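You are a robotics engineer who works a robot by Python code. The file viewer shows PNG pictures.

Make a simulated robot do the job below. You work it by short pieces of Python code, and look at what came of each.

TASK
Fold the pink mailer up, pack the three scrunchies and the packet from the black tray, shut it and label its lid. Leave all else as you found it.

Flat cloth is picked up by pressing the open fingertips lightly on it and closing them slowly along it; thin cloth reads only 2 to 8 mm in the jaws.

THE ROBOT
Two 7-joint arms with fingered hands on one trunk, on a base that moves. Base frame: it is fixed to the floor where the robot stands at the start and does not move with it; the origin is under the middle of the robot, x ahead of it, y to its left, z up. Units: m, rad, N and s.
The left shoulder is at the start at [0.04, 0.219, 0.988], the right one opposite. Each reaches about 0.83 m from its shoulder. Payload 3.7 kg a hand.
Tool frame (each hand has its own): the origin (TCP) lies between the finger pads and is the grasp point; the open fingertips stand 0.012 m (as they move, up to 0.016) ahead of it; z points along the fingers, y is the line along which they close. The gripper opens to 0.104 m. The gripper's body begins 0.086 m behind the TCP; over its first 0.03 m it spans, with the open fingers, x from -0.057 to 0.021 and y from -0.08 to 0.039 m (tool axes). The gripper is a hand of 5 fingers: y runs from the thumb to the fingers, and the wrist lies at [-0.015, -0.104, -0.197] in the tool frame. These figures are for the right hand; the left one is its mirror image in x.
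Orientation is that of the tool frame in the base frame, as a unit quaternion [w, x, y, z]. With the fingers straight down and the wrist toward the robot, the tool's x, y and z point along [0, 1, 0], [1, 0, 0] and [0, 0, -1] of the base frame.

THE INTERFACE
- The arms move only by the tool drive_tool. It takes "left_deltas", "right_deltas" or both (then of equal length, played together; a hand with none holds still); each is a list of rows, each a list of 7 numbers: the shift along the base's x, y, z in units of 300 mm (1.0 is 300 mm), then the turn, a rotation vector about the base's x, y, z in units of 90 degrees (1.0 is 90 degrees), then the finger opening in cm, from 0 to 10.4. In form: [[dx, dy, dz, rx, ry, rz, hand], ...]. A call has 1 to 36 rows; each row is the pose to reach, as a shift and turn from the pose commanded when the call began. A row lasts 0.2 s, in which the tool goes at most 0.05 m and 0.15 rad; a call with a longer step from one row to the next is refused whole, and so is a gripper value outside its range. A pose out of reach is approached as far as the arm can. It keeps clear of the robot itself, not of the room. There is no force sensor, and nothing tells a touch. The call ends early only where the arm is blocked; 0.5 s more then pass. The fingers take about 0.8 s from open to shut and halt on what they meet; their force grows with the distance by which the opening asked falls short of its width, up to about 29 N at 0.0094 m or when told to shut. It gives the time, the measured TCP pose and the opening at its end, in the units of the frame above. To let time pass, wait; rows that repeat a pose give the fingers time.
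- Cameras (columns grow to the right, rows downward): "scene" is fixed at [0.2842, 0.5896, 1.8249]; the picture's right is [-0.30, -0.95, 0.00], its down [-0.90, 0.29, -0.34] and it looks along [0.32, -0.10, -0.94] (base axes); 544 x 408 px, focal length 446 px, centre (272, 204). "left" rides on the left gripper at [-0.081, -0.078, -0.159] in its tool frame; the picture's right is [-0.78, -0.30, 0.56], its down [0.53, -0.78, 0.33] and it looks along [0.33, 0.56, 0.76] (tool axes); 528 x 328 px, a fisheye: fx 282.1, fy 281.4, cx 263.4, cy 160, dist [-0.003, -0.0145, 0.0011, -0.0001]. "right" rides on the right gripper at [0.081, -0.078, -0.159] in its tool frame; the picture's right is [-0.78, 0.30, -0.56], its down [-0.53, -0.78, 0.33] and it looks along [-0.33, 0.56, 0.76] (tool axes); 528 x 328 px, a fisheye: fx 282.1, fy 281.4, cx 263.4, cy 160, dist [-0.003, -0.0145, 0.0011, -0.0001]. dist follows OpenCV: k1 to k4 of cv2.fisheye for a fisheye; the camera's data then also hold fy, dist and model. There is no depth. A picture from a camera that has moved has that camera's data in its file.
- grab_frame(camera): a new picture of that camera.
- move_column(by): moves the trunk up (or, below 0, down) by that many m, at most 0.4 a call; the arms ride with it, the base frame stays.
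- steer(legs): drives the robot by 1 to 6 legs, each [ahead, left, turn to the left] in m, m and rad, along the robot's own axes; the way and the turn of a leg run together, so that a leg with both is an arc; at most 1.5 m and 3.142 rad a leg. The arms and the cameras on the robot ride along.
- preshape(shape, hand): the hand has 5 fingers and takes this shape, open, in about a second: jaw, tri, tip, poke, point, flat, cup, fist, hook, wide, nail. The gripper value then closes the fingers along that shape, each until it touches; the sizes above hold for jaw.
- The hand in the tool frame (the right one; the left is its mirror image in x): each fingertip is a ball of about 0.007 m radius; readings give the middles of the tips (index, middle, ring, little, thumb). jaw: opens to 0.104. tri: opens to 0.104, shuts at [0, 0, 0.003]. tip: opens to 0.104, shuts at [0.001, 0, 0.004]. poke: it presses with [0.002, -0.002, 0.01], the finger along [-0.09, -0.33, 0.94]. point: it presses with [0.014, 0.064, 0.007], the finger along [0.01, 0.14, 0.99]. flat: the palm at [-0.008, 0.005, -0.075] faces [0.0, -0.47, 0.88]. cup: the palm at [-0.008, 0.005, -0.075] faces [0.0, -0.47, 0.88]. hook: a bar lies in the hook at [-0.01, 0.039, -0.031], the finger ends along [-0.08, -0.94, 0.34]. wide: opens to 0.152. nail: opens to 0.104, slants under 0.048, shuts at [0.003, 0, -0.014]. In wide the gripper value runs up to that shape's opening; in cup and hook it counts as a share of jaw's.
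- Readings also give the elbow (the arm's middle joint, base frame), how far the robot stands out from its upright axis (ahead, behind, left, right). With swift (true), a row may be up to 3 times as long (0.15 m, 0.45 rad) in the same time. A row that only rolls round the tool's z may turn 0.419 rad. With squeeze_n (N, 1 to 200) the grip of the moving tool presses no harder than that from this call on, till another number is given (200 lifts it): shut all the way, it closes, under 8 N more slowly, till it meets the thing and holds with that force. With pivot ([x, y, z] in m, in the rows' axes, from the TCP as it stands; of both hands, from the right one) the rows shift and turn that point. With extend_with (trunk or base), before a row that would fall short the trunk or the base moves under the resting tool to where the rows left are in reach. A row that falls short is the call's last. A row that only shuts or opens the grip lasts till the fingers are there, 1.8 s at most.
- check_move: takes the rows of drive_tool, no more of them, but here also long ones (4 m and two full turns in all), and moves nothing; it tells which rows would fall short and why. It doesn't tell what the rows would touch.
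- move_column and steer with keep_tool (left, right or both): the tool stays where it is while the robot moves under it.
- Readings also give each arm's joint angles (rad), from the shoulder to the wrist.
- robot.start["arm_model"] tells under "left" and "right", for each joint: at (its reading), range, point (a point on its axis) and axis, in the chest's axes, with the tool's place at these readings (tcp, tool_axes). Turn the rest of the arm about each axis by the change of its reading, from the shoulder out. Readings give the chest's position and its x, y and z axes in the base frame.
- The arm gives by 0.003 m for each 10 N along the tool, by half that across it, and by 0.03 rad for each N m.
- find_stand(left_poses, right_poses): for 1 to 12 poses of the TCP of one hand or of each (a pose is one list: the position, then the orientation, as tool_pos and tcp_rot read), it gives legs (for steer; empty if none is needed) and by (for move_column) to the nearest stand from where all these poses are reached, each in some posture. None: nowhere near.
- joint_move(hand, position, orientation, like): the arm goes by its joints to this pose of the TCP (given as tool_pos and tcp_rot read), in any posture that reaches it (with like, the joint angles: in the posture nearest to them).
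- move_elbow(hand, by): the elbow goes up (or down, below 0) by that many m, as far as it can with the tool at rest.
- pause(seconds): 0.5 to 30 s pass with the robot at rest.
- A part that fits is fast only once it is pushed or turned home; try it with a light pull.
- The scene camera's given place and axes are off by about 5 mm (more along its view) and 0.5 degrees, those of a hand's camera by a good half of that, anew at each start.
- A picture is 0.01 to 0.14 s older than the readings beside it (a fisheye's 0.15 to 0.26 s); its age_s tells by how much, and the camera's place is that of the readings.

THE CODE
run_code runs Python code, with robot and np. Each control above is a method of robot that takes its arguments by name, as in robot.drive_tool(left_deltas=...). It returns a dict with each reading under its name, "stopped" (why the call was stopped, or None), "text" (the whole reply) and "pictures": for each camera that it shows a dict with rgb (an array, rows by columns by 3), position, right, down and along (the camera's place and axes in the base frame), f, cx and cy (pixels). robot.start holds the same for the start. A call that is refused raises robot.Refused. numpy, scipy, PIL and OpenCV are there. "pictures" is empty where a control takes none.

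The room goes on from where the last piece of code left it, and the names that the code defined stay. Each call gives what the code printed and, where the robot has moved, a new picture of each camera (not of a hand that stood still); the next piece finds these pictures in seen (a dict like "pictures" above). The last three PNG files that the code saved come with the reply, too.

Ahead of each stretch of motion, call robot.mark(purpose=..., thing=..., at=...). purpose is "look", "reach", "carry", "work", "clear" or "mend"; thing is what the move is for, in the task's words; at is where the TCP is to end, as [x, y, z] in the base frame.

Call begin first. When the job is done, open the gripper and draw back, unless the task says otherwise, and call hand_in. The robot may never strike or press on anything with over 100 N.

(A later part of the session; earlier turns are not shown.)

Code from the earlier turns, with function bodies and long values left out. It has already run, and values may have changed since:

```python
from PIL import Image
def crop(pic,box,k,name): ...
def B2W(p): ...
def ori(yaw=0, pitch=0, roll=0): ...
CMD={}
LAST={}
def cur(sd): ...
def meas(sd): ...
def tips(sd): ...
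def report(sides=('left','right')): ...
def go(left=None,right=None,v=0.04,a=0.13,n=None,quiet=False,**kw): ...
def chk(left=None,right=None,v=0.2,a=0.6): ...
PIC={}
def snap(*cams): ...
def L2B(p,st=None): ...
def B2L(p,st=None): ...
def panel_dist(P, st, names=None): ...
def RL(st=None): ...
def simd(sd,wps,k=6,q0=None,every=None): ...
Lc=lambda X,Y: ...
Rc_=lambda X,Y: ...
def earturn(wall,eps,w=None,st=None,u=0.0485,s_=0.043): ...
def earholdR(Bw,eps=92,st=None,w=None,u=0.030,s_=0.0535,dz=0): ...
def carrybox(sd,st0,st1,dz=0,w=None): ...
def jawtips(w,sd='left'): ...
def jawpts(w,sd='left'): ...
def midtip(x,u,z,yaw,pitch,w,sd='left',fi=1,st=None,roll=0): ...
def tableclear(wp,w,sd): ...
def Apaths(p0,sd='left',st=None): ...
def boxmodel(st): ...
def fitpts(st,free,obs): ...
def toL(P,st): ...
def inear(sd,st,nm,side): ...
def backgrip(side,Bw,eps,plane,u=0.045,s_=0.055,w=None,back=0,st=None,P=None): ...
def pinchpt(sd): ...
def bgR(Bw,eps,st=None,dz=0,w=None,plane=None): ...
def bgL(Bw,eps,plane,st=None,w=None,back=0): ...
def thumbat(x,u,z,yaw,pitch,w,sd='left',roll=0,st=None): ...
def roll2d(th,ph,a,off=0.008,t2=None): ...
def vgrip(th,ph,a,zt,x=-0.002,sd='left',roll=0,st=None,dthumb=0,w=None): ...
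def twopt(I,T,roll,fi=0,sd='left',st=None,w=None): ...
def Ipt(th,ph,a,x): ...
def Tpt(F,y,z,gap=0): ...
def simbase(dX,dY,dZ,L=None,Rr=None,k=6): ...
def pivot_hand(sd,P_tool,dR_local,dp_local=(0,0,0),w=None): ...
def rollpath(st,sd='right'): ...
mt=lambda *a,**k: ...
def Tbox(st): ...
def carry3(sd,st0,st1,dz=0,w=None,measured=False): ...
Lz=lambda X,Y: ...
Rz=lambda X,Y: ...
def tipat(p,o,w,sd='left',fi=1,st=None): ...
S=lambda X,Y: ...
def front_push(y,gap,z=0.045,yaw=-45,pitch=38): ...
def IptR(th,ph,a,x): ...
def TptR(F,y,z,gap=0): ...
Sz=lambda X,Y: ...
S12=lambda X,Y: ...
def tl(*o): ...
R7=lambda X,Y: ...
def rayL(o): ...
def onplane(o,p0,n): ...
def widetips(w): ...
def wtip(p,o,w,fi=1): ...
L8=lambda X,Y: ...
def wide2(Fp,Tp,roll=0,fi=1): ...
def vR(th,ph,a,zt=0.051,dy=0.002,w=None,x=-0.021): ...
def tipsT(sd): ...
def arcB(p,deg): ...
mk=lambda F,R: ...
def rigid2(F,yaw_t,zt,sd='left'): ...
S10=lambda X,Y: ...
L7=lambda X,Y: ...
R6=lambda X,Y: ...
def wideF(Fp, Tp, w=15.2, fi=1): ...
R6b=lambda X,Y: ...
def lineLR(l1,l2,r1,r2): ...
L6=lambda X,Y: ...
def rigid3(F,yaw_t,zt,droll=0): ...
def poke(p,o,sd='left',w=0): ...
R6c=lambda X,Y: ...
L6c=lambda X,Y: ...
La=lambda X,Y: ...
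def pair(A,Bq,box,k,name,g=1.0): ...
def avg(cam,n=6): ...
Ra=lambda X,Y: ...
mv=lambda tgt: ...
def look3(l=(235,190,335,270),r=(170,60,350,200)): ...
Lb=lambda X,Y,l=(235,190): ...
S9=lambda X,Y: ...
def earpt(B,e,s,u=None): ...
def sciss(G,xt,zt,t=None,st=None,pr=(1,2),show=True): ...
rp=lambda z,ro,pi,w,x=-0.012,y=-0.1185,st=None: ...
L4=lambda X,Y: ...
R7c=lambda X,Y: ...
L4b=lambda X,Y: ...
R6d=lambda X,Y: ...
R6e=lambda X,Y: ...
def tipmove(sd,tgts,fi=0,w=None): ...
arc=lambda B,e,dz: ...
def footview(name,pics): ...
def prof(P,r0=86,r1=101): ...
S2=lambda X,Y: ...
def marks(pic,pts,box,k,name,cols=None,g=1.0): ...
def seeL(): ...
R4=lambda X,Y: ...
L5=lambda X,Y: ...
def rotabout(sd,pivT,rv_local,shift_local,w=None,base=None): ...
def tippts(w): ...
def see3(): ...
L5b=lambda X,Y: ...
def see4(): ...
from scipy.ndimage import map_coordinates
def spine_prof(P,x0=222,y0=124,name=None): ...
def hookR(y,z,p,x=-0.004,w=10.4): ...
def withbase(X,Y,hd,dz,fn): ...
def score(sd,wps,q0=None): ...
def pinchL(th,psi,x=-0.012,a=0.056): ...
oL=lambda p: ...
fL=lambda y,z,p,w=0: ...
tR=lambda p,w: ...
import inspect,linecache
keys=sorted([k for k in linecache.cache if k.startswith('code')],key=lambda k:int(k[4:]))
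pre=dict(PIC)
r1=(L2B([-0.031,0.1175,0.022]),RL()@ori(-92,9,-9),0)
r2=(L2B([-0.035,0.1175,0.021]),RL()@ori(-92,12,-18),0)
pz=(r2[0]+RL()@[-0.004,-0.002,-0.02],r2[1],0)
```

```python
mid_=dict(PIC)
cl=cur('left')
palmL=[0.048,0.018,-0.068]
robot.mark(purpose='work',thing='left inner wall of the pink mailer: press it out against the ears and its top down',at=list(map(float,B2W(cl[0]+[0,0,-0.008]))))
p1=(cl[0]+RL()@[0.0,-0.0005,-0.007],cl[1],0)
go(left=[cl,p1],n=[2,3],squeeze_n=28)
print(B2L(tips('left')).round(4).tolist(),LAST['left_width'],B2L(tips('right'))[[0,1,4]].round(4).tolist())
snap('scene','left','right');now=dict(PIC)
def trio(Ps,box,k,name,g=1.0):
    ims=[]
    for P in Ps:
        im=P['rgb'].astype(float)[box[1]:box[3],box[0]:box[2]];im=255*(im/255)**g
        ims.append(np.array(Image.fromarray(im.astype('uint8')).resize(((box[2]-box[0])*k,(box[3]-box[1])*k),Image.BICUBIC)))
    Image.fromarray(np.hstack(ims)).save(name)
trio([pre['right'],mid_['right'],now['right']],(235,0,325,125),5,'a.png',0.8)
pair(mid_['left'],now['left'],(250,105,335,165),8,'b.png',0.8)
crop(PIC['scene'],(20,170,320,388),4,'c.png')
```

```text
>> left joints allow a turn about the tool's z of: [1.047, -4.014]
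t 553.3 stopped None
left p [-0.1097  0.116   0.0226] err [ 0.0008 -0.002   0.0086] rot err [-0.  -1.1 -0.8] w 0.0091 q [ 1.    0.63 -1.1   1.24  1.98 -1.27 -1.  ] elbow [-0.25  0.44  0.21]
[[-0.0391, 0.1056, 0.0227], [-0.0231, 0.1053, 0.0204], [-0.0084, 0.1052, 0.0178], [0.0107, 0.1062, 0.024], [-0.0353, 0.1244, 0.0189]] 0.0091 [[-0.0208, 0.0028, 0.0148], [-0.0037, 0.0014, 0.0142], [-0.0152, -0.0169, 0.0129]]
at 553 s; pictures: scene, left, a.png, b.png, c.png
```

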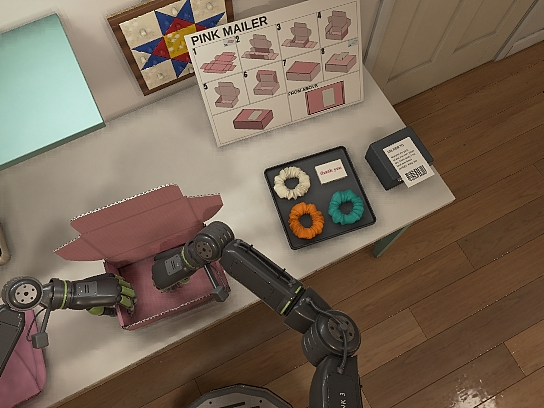

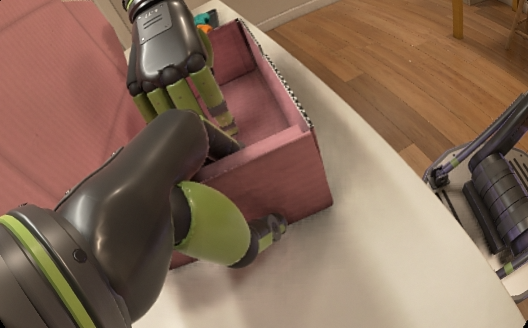

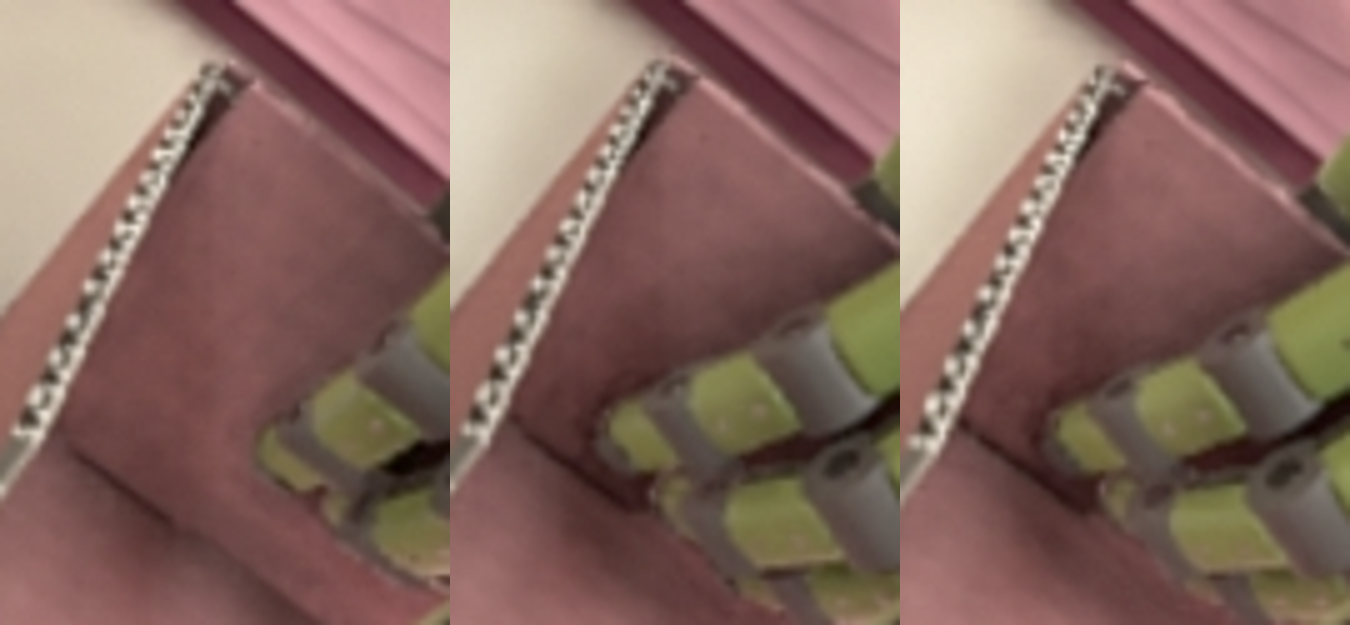

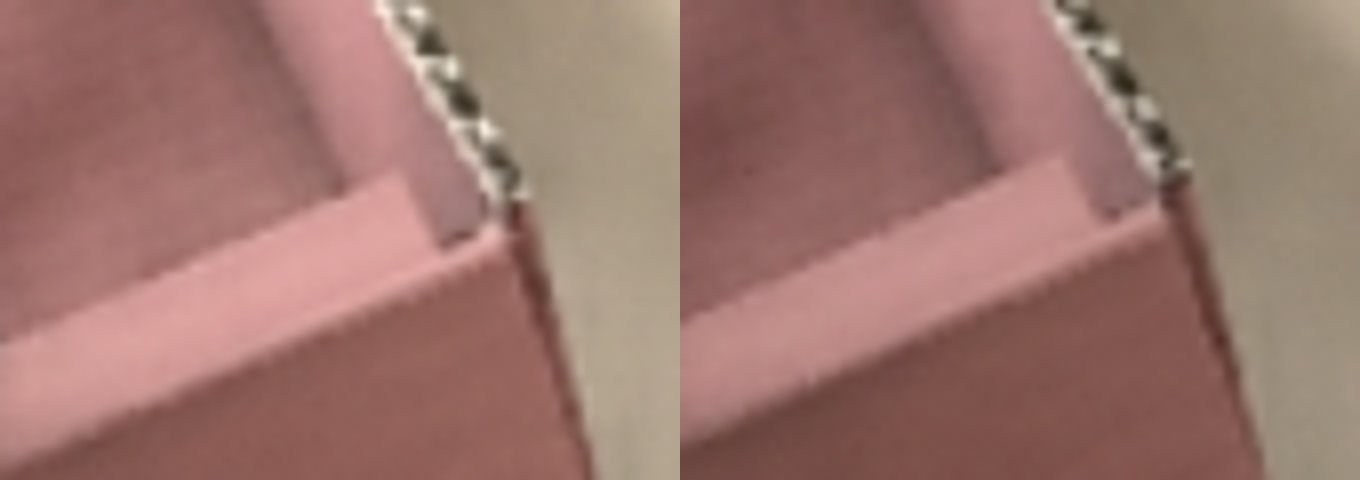

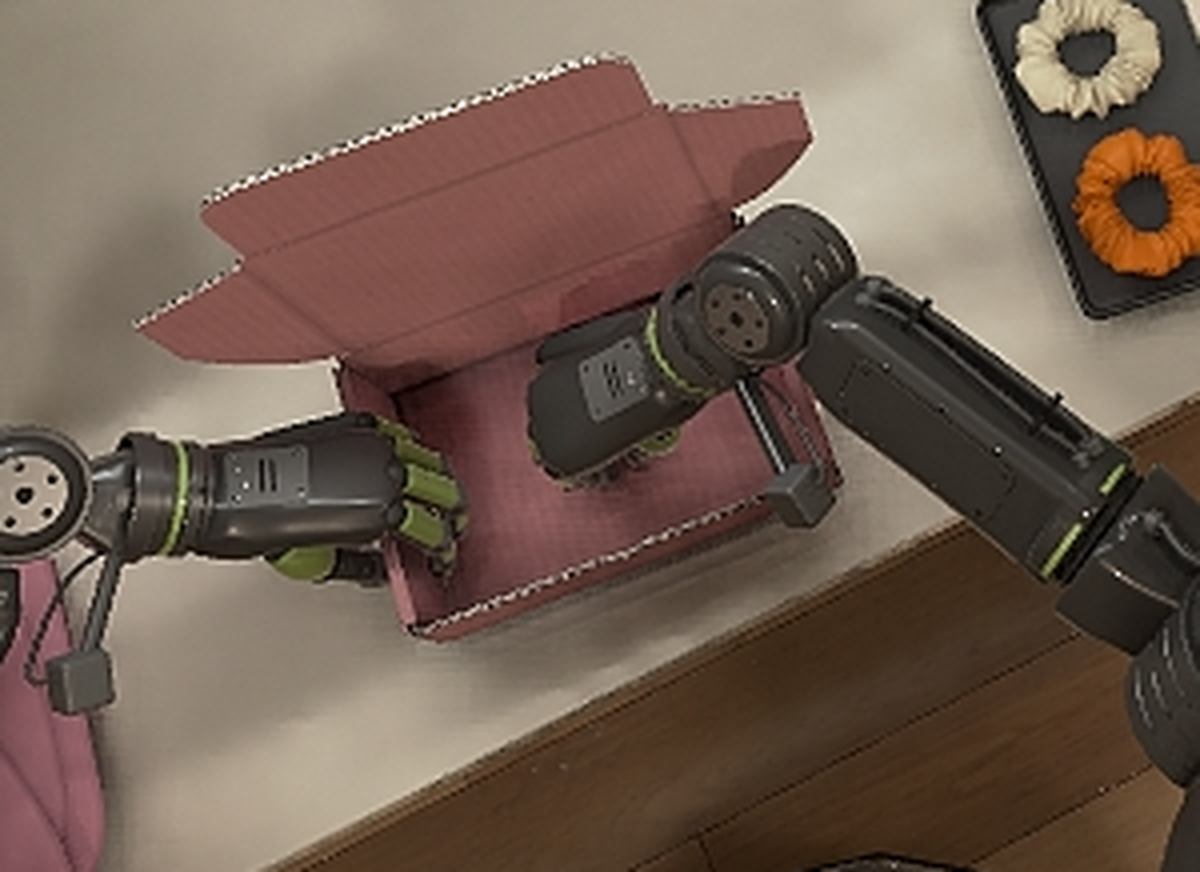

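```python
def spine_profL(P,x0=305,y0=133,ang=24):
    g=P['rgb'].astype(float)[:,:,1]
    d=np.array([-np.cos(np.radians(ang)),np.sin(np.radians(ang))]);n=np.array([-d[1],d[0]])
    ts=np.arange(-8,24,0.25);out=[]
    for s0,s1 in ((12,20),(24,36),(40,55)):
        pr=np.mean([map_coordinates(g,[y0+d[1]*s+n[1]*ts,x0+d[0]*s+n[0]*ts],order=3) for s in np.arange(s0,s1,1.)],0)
        gr=np.gradient(pr);i=np.argmax(gr);j=i+16+np.argmin(gr[i+16:])
        def sub(k):
            a,b,c=gr[k-1:k+2];return ts[k]+0.25*0.5*(a-c)/(a-2*b+c)
        out.append((float(round(sub(i),2)),float(round(sub(j),2)),float(round(sub(j)-sub(i),2))))
    return out
print(spine_profL(mid_['left']),spine_profL(now['left']))
p2=rotabout('left',palmL,[0,1.0,0],[-0.003,-0.001,-0.0095])
chk(left=[p2])
go(left=[p2,p2],n=[4,1],squeeze_n=14)
print(B2L(tips('left')).round(4).tolist(),LAST['left_width'],B2L(tips('right'))[[0,1,4]].round(4).tolist())
snap('scene','left','right');now2=dict(PIC)
print(spine_profL(now2['left']))
trio([mid_['right'],now['right'],now2['right']],(235,0,325,125),5,'a.png',0.8)
pair(now['left'],now2['left'],(250,105,335,165),8,'b.png',0.8)
crop(PIC['scene'],(20,170,320,388),4,'c.png')
```

```text
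[(-4.87, 8.96, 13.83), (-5.08, 8.9, 13.98), (-4.97, 8.94, 13.91)] [(-1.36, 11.83, 13.19), (-1.65, 11.78, 13.43), (-1.94, 11.67, 13.61)]
every row is in reach
left fingertips at the last pose, as now bent (base frame): [[0.487, 0.869, 0.765], [0.503, 0.869, 0.761], [0.519, 0.87, 0.758], [0.538, 0.872, 0.764], [0.49, 0.887, 0.76]]
>> left joints allow a turn about the tool's z of: [1.047, -3.84]
t 554.8 stopped None
left p [-0.1107  0.1155  0.021 ] err [ 0.0038 -0.0019  0.0153] rot err [ 0.  -1.8 -0.5] w 0.0108 q [ 0.99  0.63 -1.1   1.24  1.97 -1.26 -1.  ] elbow [-0.25  0.43  0.21]
[[-0.04, 0.1049, 0.0211], [-0.0243, 0.1053, 0.0172], [-0.0093, 0.1047, 0.016], [0.0098, 0.1058, 0.0221], [-0.0372, 0.1253, 0.0174]] 0.0108 [[-0.0208, 0.0025, 0.0145], [-0.0037, 0.0011, 0.0139], [-0.0152, -0.0172, 0.0126]]
[(0.41, 12.51, 12.1), (0.14, 12.49, 12.35), (-0.29, 12.39, 12.69)]
at 555 s; pictures: scene, a.png, b.png, c.png
```

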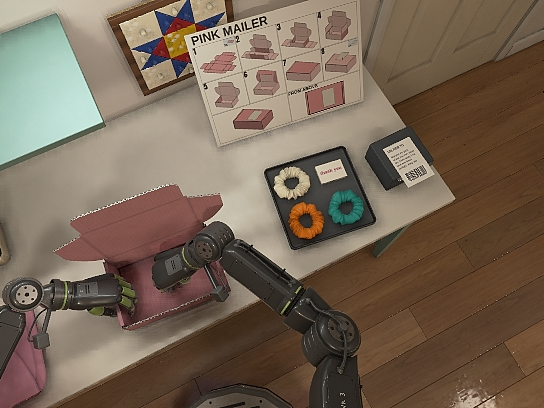

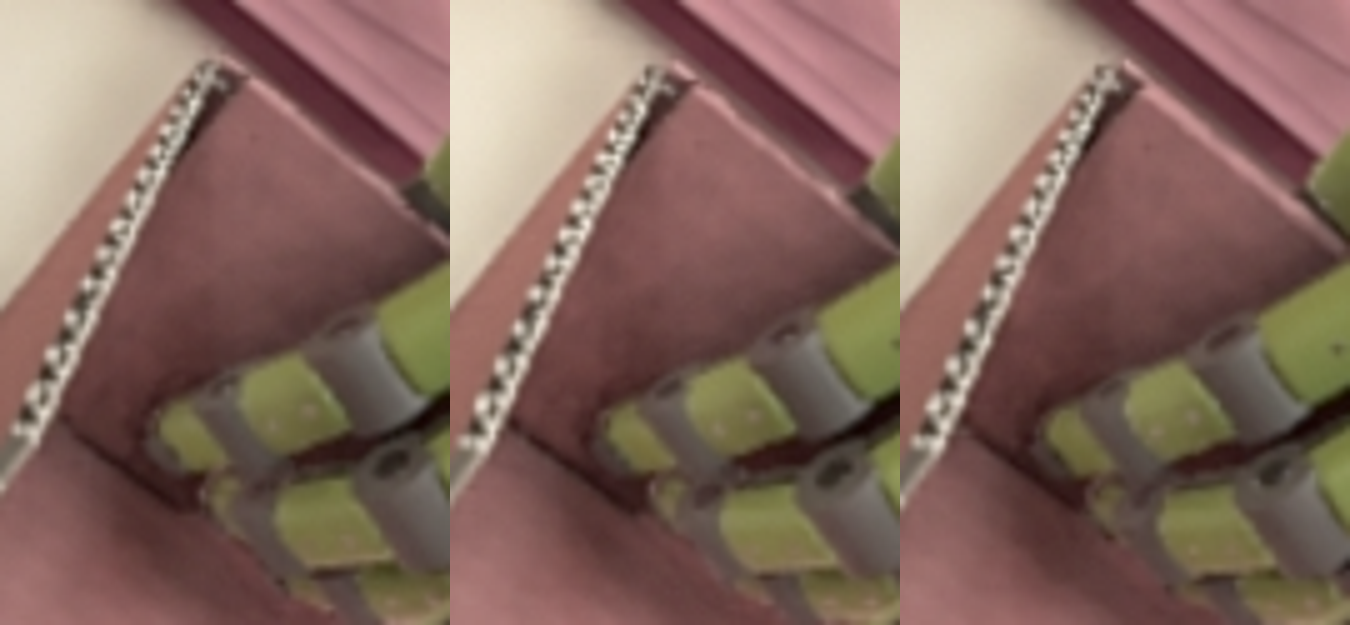

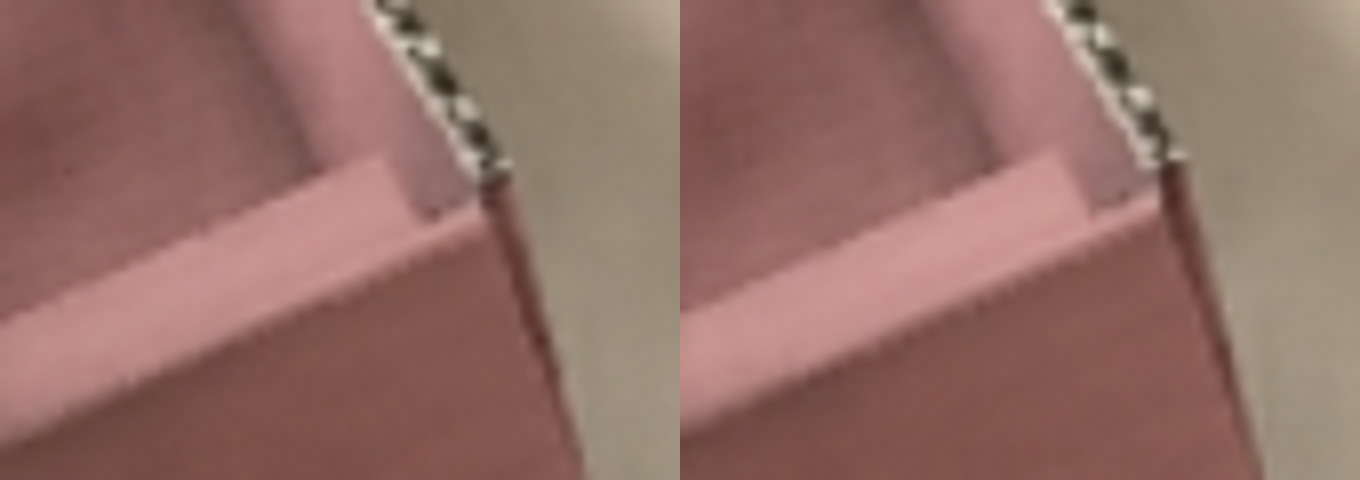

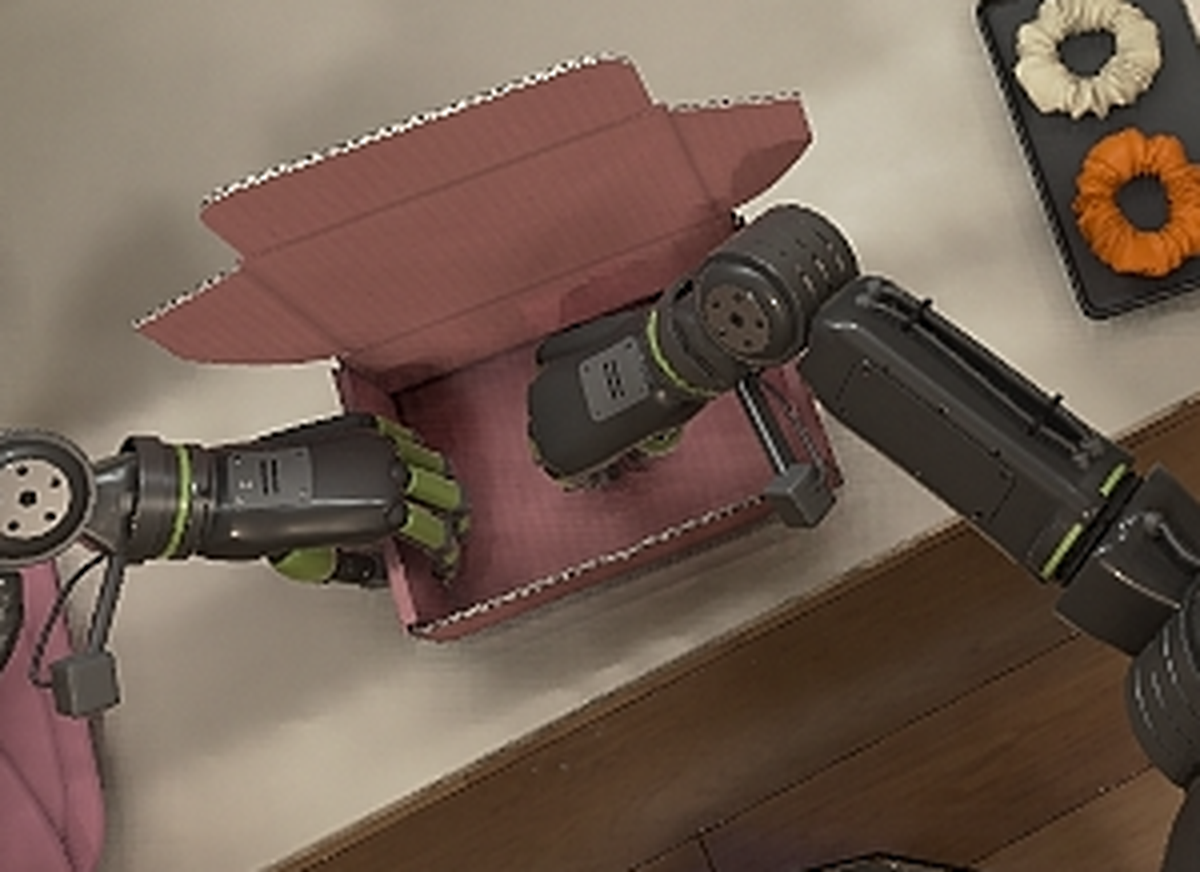

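```python
cl=cur('left')
p3=(cl[0]+RL()@[-0.0005,0,-0.003],cl[1],1.3)
go(left=[p3,p3],n=[2,1])
print(B2L(tips('left')).round(4).tolist(),LAST['left_width'],B2L(tips('right'))[[0,1,4]].round(4).tolist())
snap('scene','left','right');now3=dict(PIC)
print(spine_profL(now3['left']))
trio([now['right'],now2['right'],now3['right']],(235,0,325,125),5,'a.png',0.8)
pair(now2['left'],now3['left'],(250,105,335,165),8,'b.png',0.8)
crop(PIC['left'],(0,0,528,328),2,'c.png')
```

```text
>> left joints allow a turn about the tool's z of: [1.047, -3.84]
t 555.9 stopped None
left p [-0.1115  0.1151  0.0167] err [ 0.0036 -0.0024  0.014 ] rot err [-0.8 -2.7 -0.2] w 0.014 q [ 0.98  0.64 -1.09  1.25  1.97 -1.24 -1.01] elbow [-0.25  0.44  0.2 ]
[[-0.0424, 0.1043, 0.0178], [-0.0255, 0.1025, 0.0128], [-0.0099, 0.1043, 0.0123], [0.0105, 0.1031, 0.0197], [-0.0378, 0.1274, 0.0121]] 0.014 [[-0.0208, 0.0023, 0.0145], [-0.0037, 0.0009, 0.014], [-0.0151, -0.0159, 0.0124]]
[(3.68, 14.89, 11.2), (3.57, 14.8, 11.22), (3.23, 14.42, 11.19)]
at 556 s; pictures: scene, left, a.png, b.png, c.png
```

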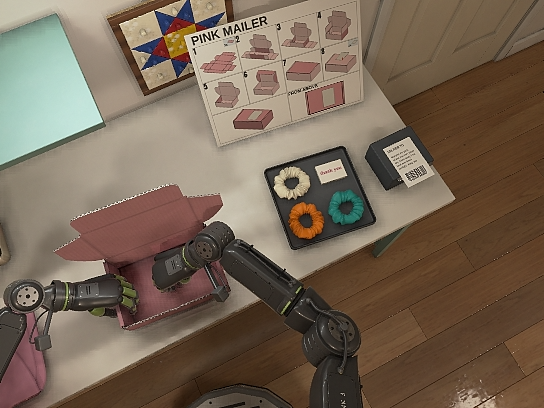

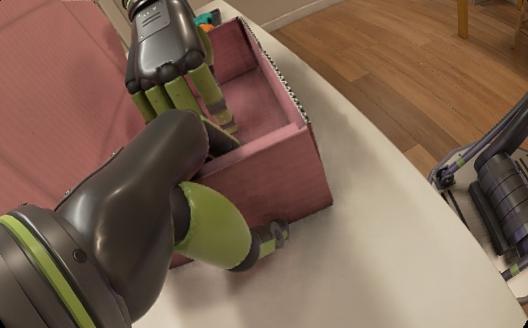

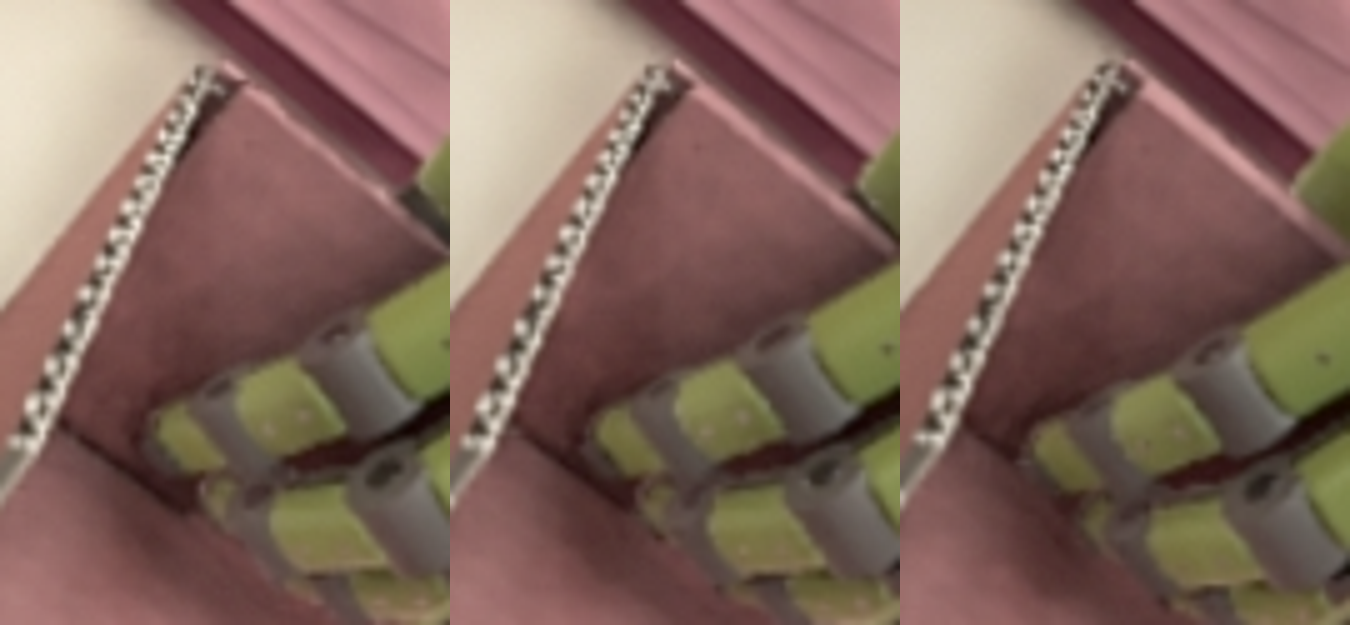

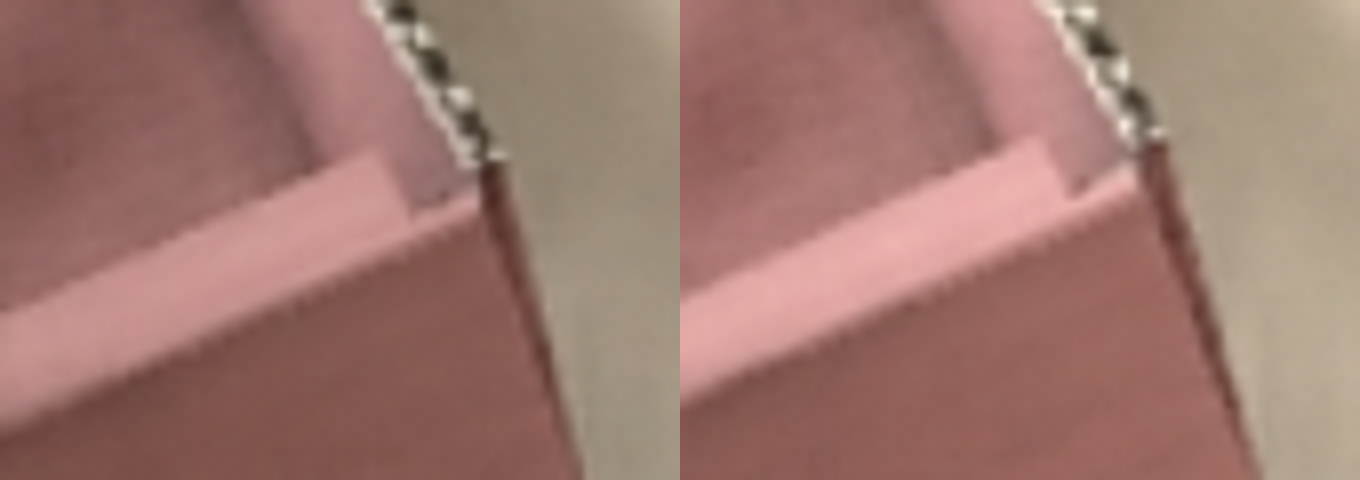

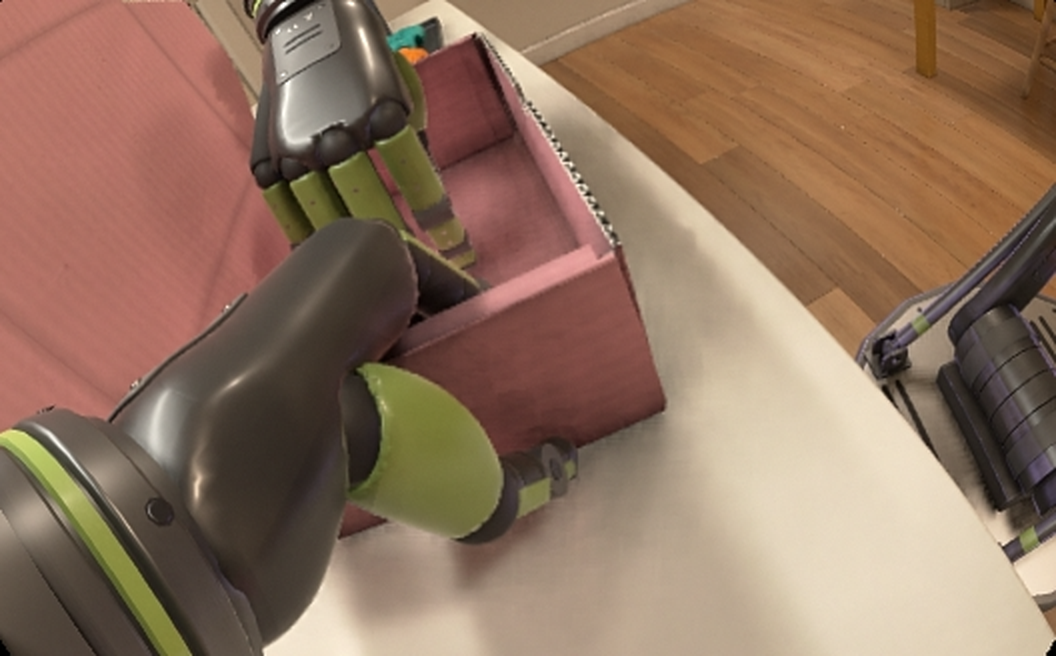

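```python
p4=rotabout('left',palmL,[0,2.0,0],[-0.0005,0,-0.004])
go(left=[p4,p4],n=[2,1])
print(B2L(tips('left')).round(4).tolist(),LAST['left_width'],B2L(tips('right'))[[0,1,4]].round(4).tolist())
snap('scene','left','right');now4=dict(PIC)
print(spine_profL(now4['left']))
trio([now2['right'],now3['right'],now4['right']],(235,0,325,125),5,'a.png',0.8)
pair(now3['left'],now4['left'],(250,105,335,165),8,'b.png',0.8)
```

```text
>> left joints allow a turn about the tool's z of: [0.873, -3.84]
t 557.0 stopped None
left p [-0.1112  0.1147  0.018 ] err [ 0.0061 -0.0029  0.0169] rot err [-1.  -3.9 -0.2] w 0.0132 q [ 0.98  0.63 -1.09  1.23  1.98 -1.25 -1.01] elbow [-0.25  0.43  0.2 ]
[[-0.042, 0.104, 0.0192], [-0.0252, 0.1021, 0.014], [-0.0096, 0.1028, 0.0132], [0.0102, 0.1027, 0.0201], [-0.0361, 0.1274, 0.0137]] 0.0132 [[-0.0209, 0.0024, 0.0144], [-0.0038, 0.001, 0.0139], [-0.0155, -0.0178, 0.0124]]
[(2.07, 12.47, 10.41), (2.12, 12.6, 10.48), (2.17, 12.55, 10.38)]
at 557 s; pictures: scene, a.png, b.png
```

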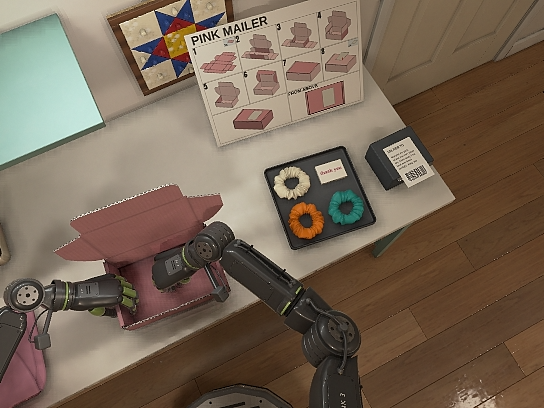

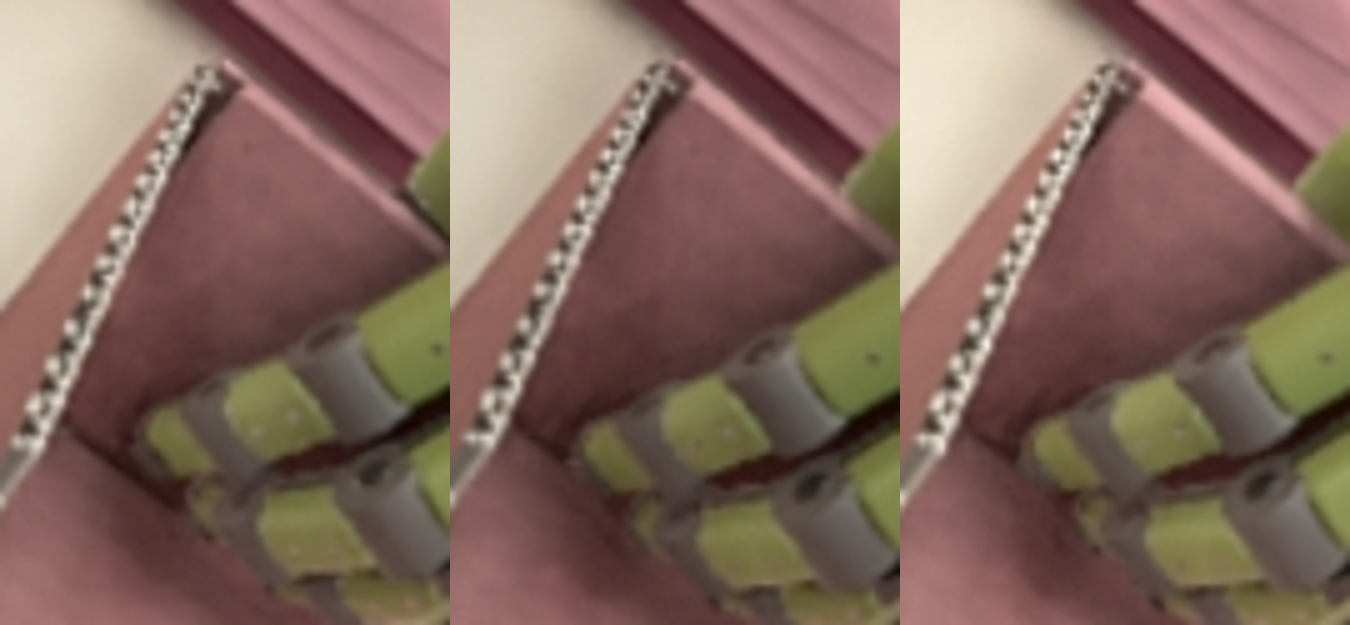

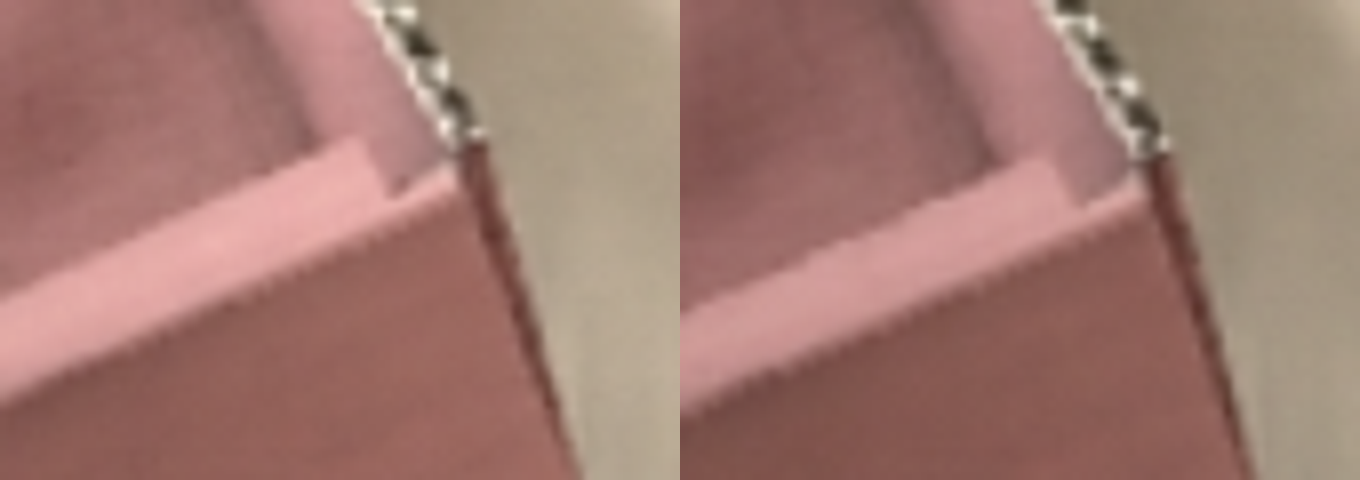

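```python
pm,Rm=meas('left')
robot.mark(purpose='work',thing='left wall of the pink mailer: check that its tabs hold',at=list(map(float,B2W(pm+[0,0,0.007]))))
go(left=[(pm,Rm,1.3),(pm+[0,0,0.007],Rm,1.8),(pm+[0,0,0.007],Rm,1.8)],n=[3,2,1])
print(B2L(tips('left')).round(4).tolist(),LAST['left_width'])
snap('scene','left','right');now5=dict(PIC)
print(spine_profL(now5['left'],y0=139))
trio([now['right'],now4['right'],now5['right']],(235,0,325,125),5,'a.png',0.8)
pair(now4['left'],now5['left'],(250,105,335,165),8,'b.png',0.8)
crop(PIC['scene'],(20,170,320,388),4,'c.png')
```

```text
>> left joints allow a turn about the tool's z of: [1.047, -4.014]
t 558.7 stopped None
left p [-0.1116  0.1154  0.0218] err [-0.0004  0.0007 -0.0032] rot err [ 0.5  0.2 -0.2] w 0.0185 q [ 1.    0.64 -1.12  1.26  1.99 -1.24 -0.99] elbow [-0.25  0.44  0.21]
[[-0.0421, 0.1024, 0.023], [-0.0253, 0.1021, 0.0193], [-0.0095, 0.1013, 0.0167], [0.0091, 0.1015, 0.0238], [-0.0363, 0.1262, 0.0183]] 0.0185
[(2.27, 12.95, 10.67), (2.13, 13.0, 10.87), (1.29, 12.93, 11.64)]
at 559 s; pictures: scene, left, a.png, b.png, c.png
```

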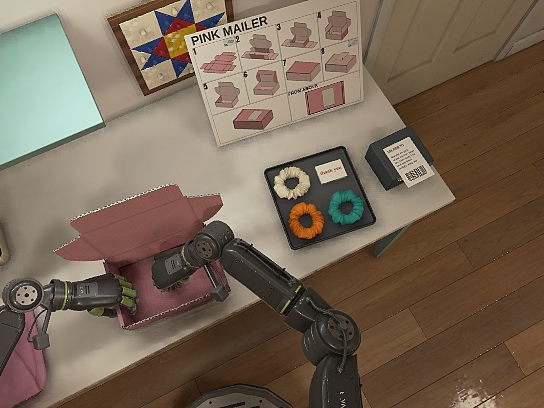

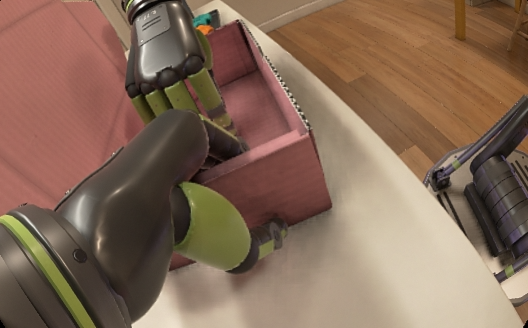

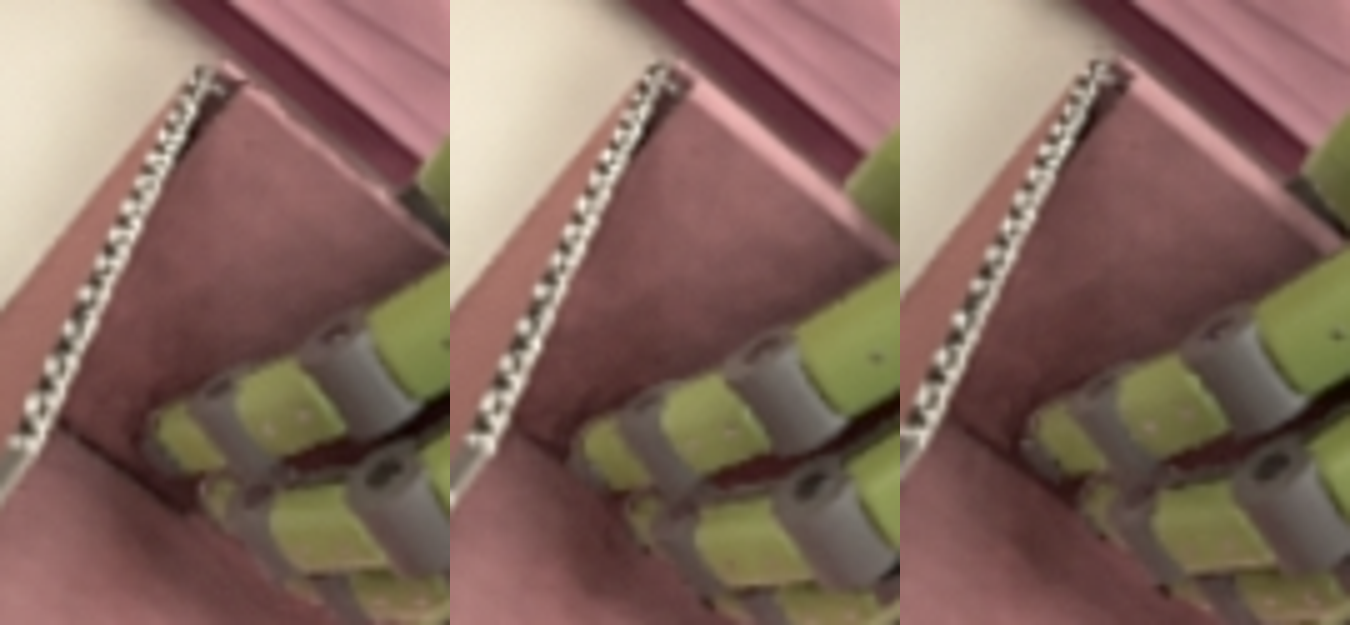

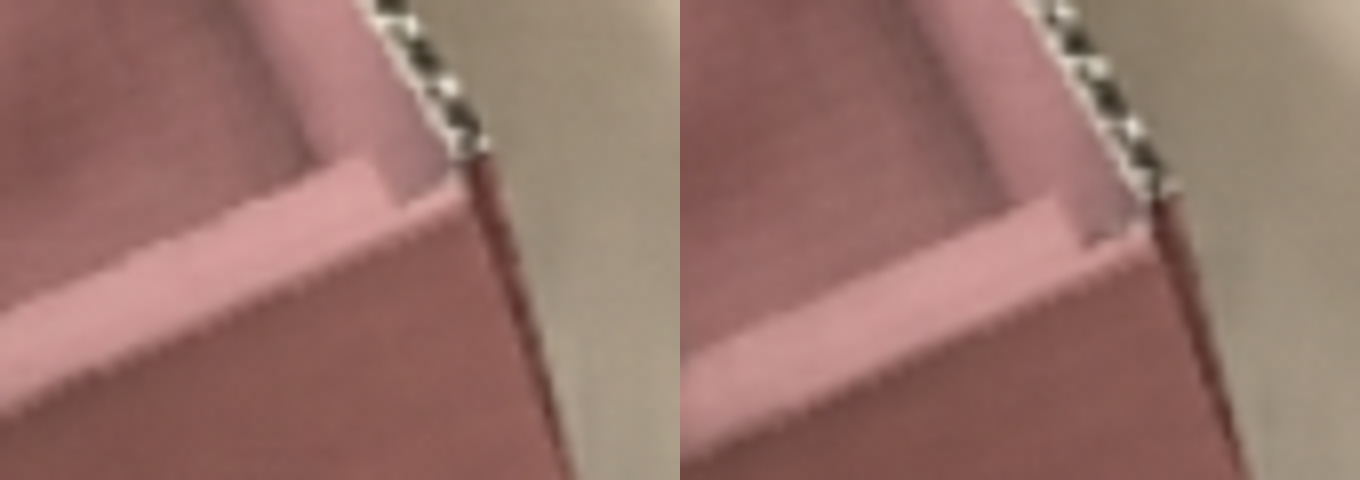

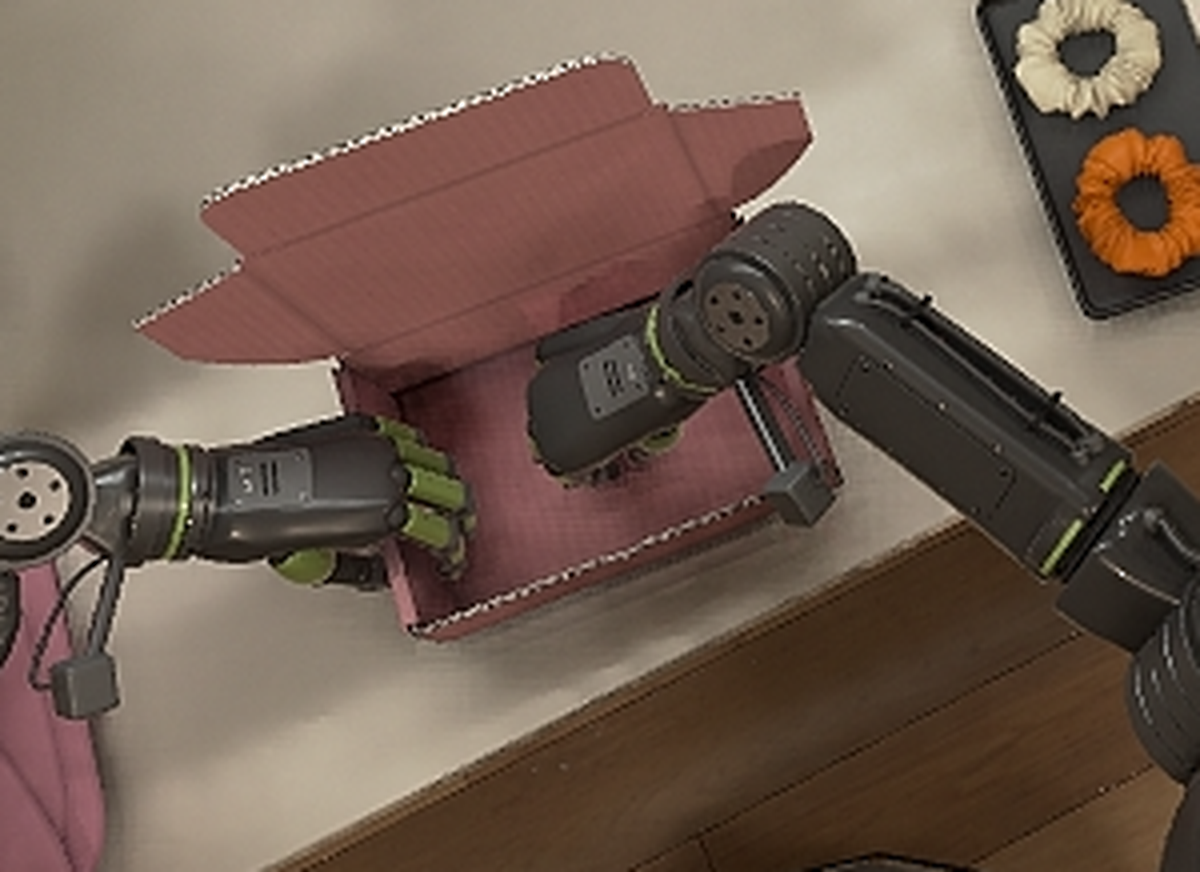

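```python
crop(PIC['scene'],(180,0,380,150),6,'a.png');crop(PIC['scene'],(255,115,445,260),6,'b.png')
```

```text
at 559 s; pictures: a.png, b.png
```

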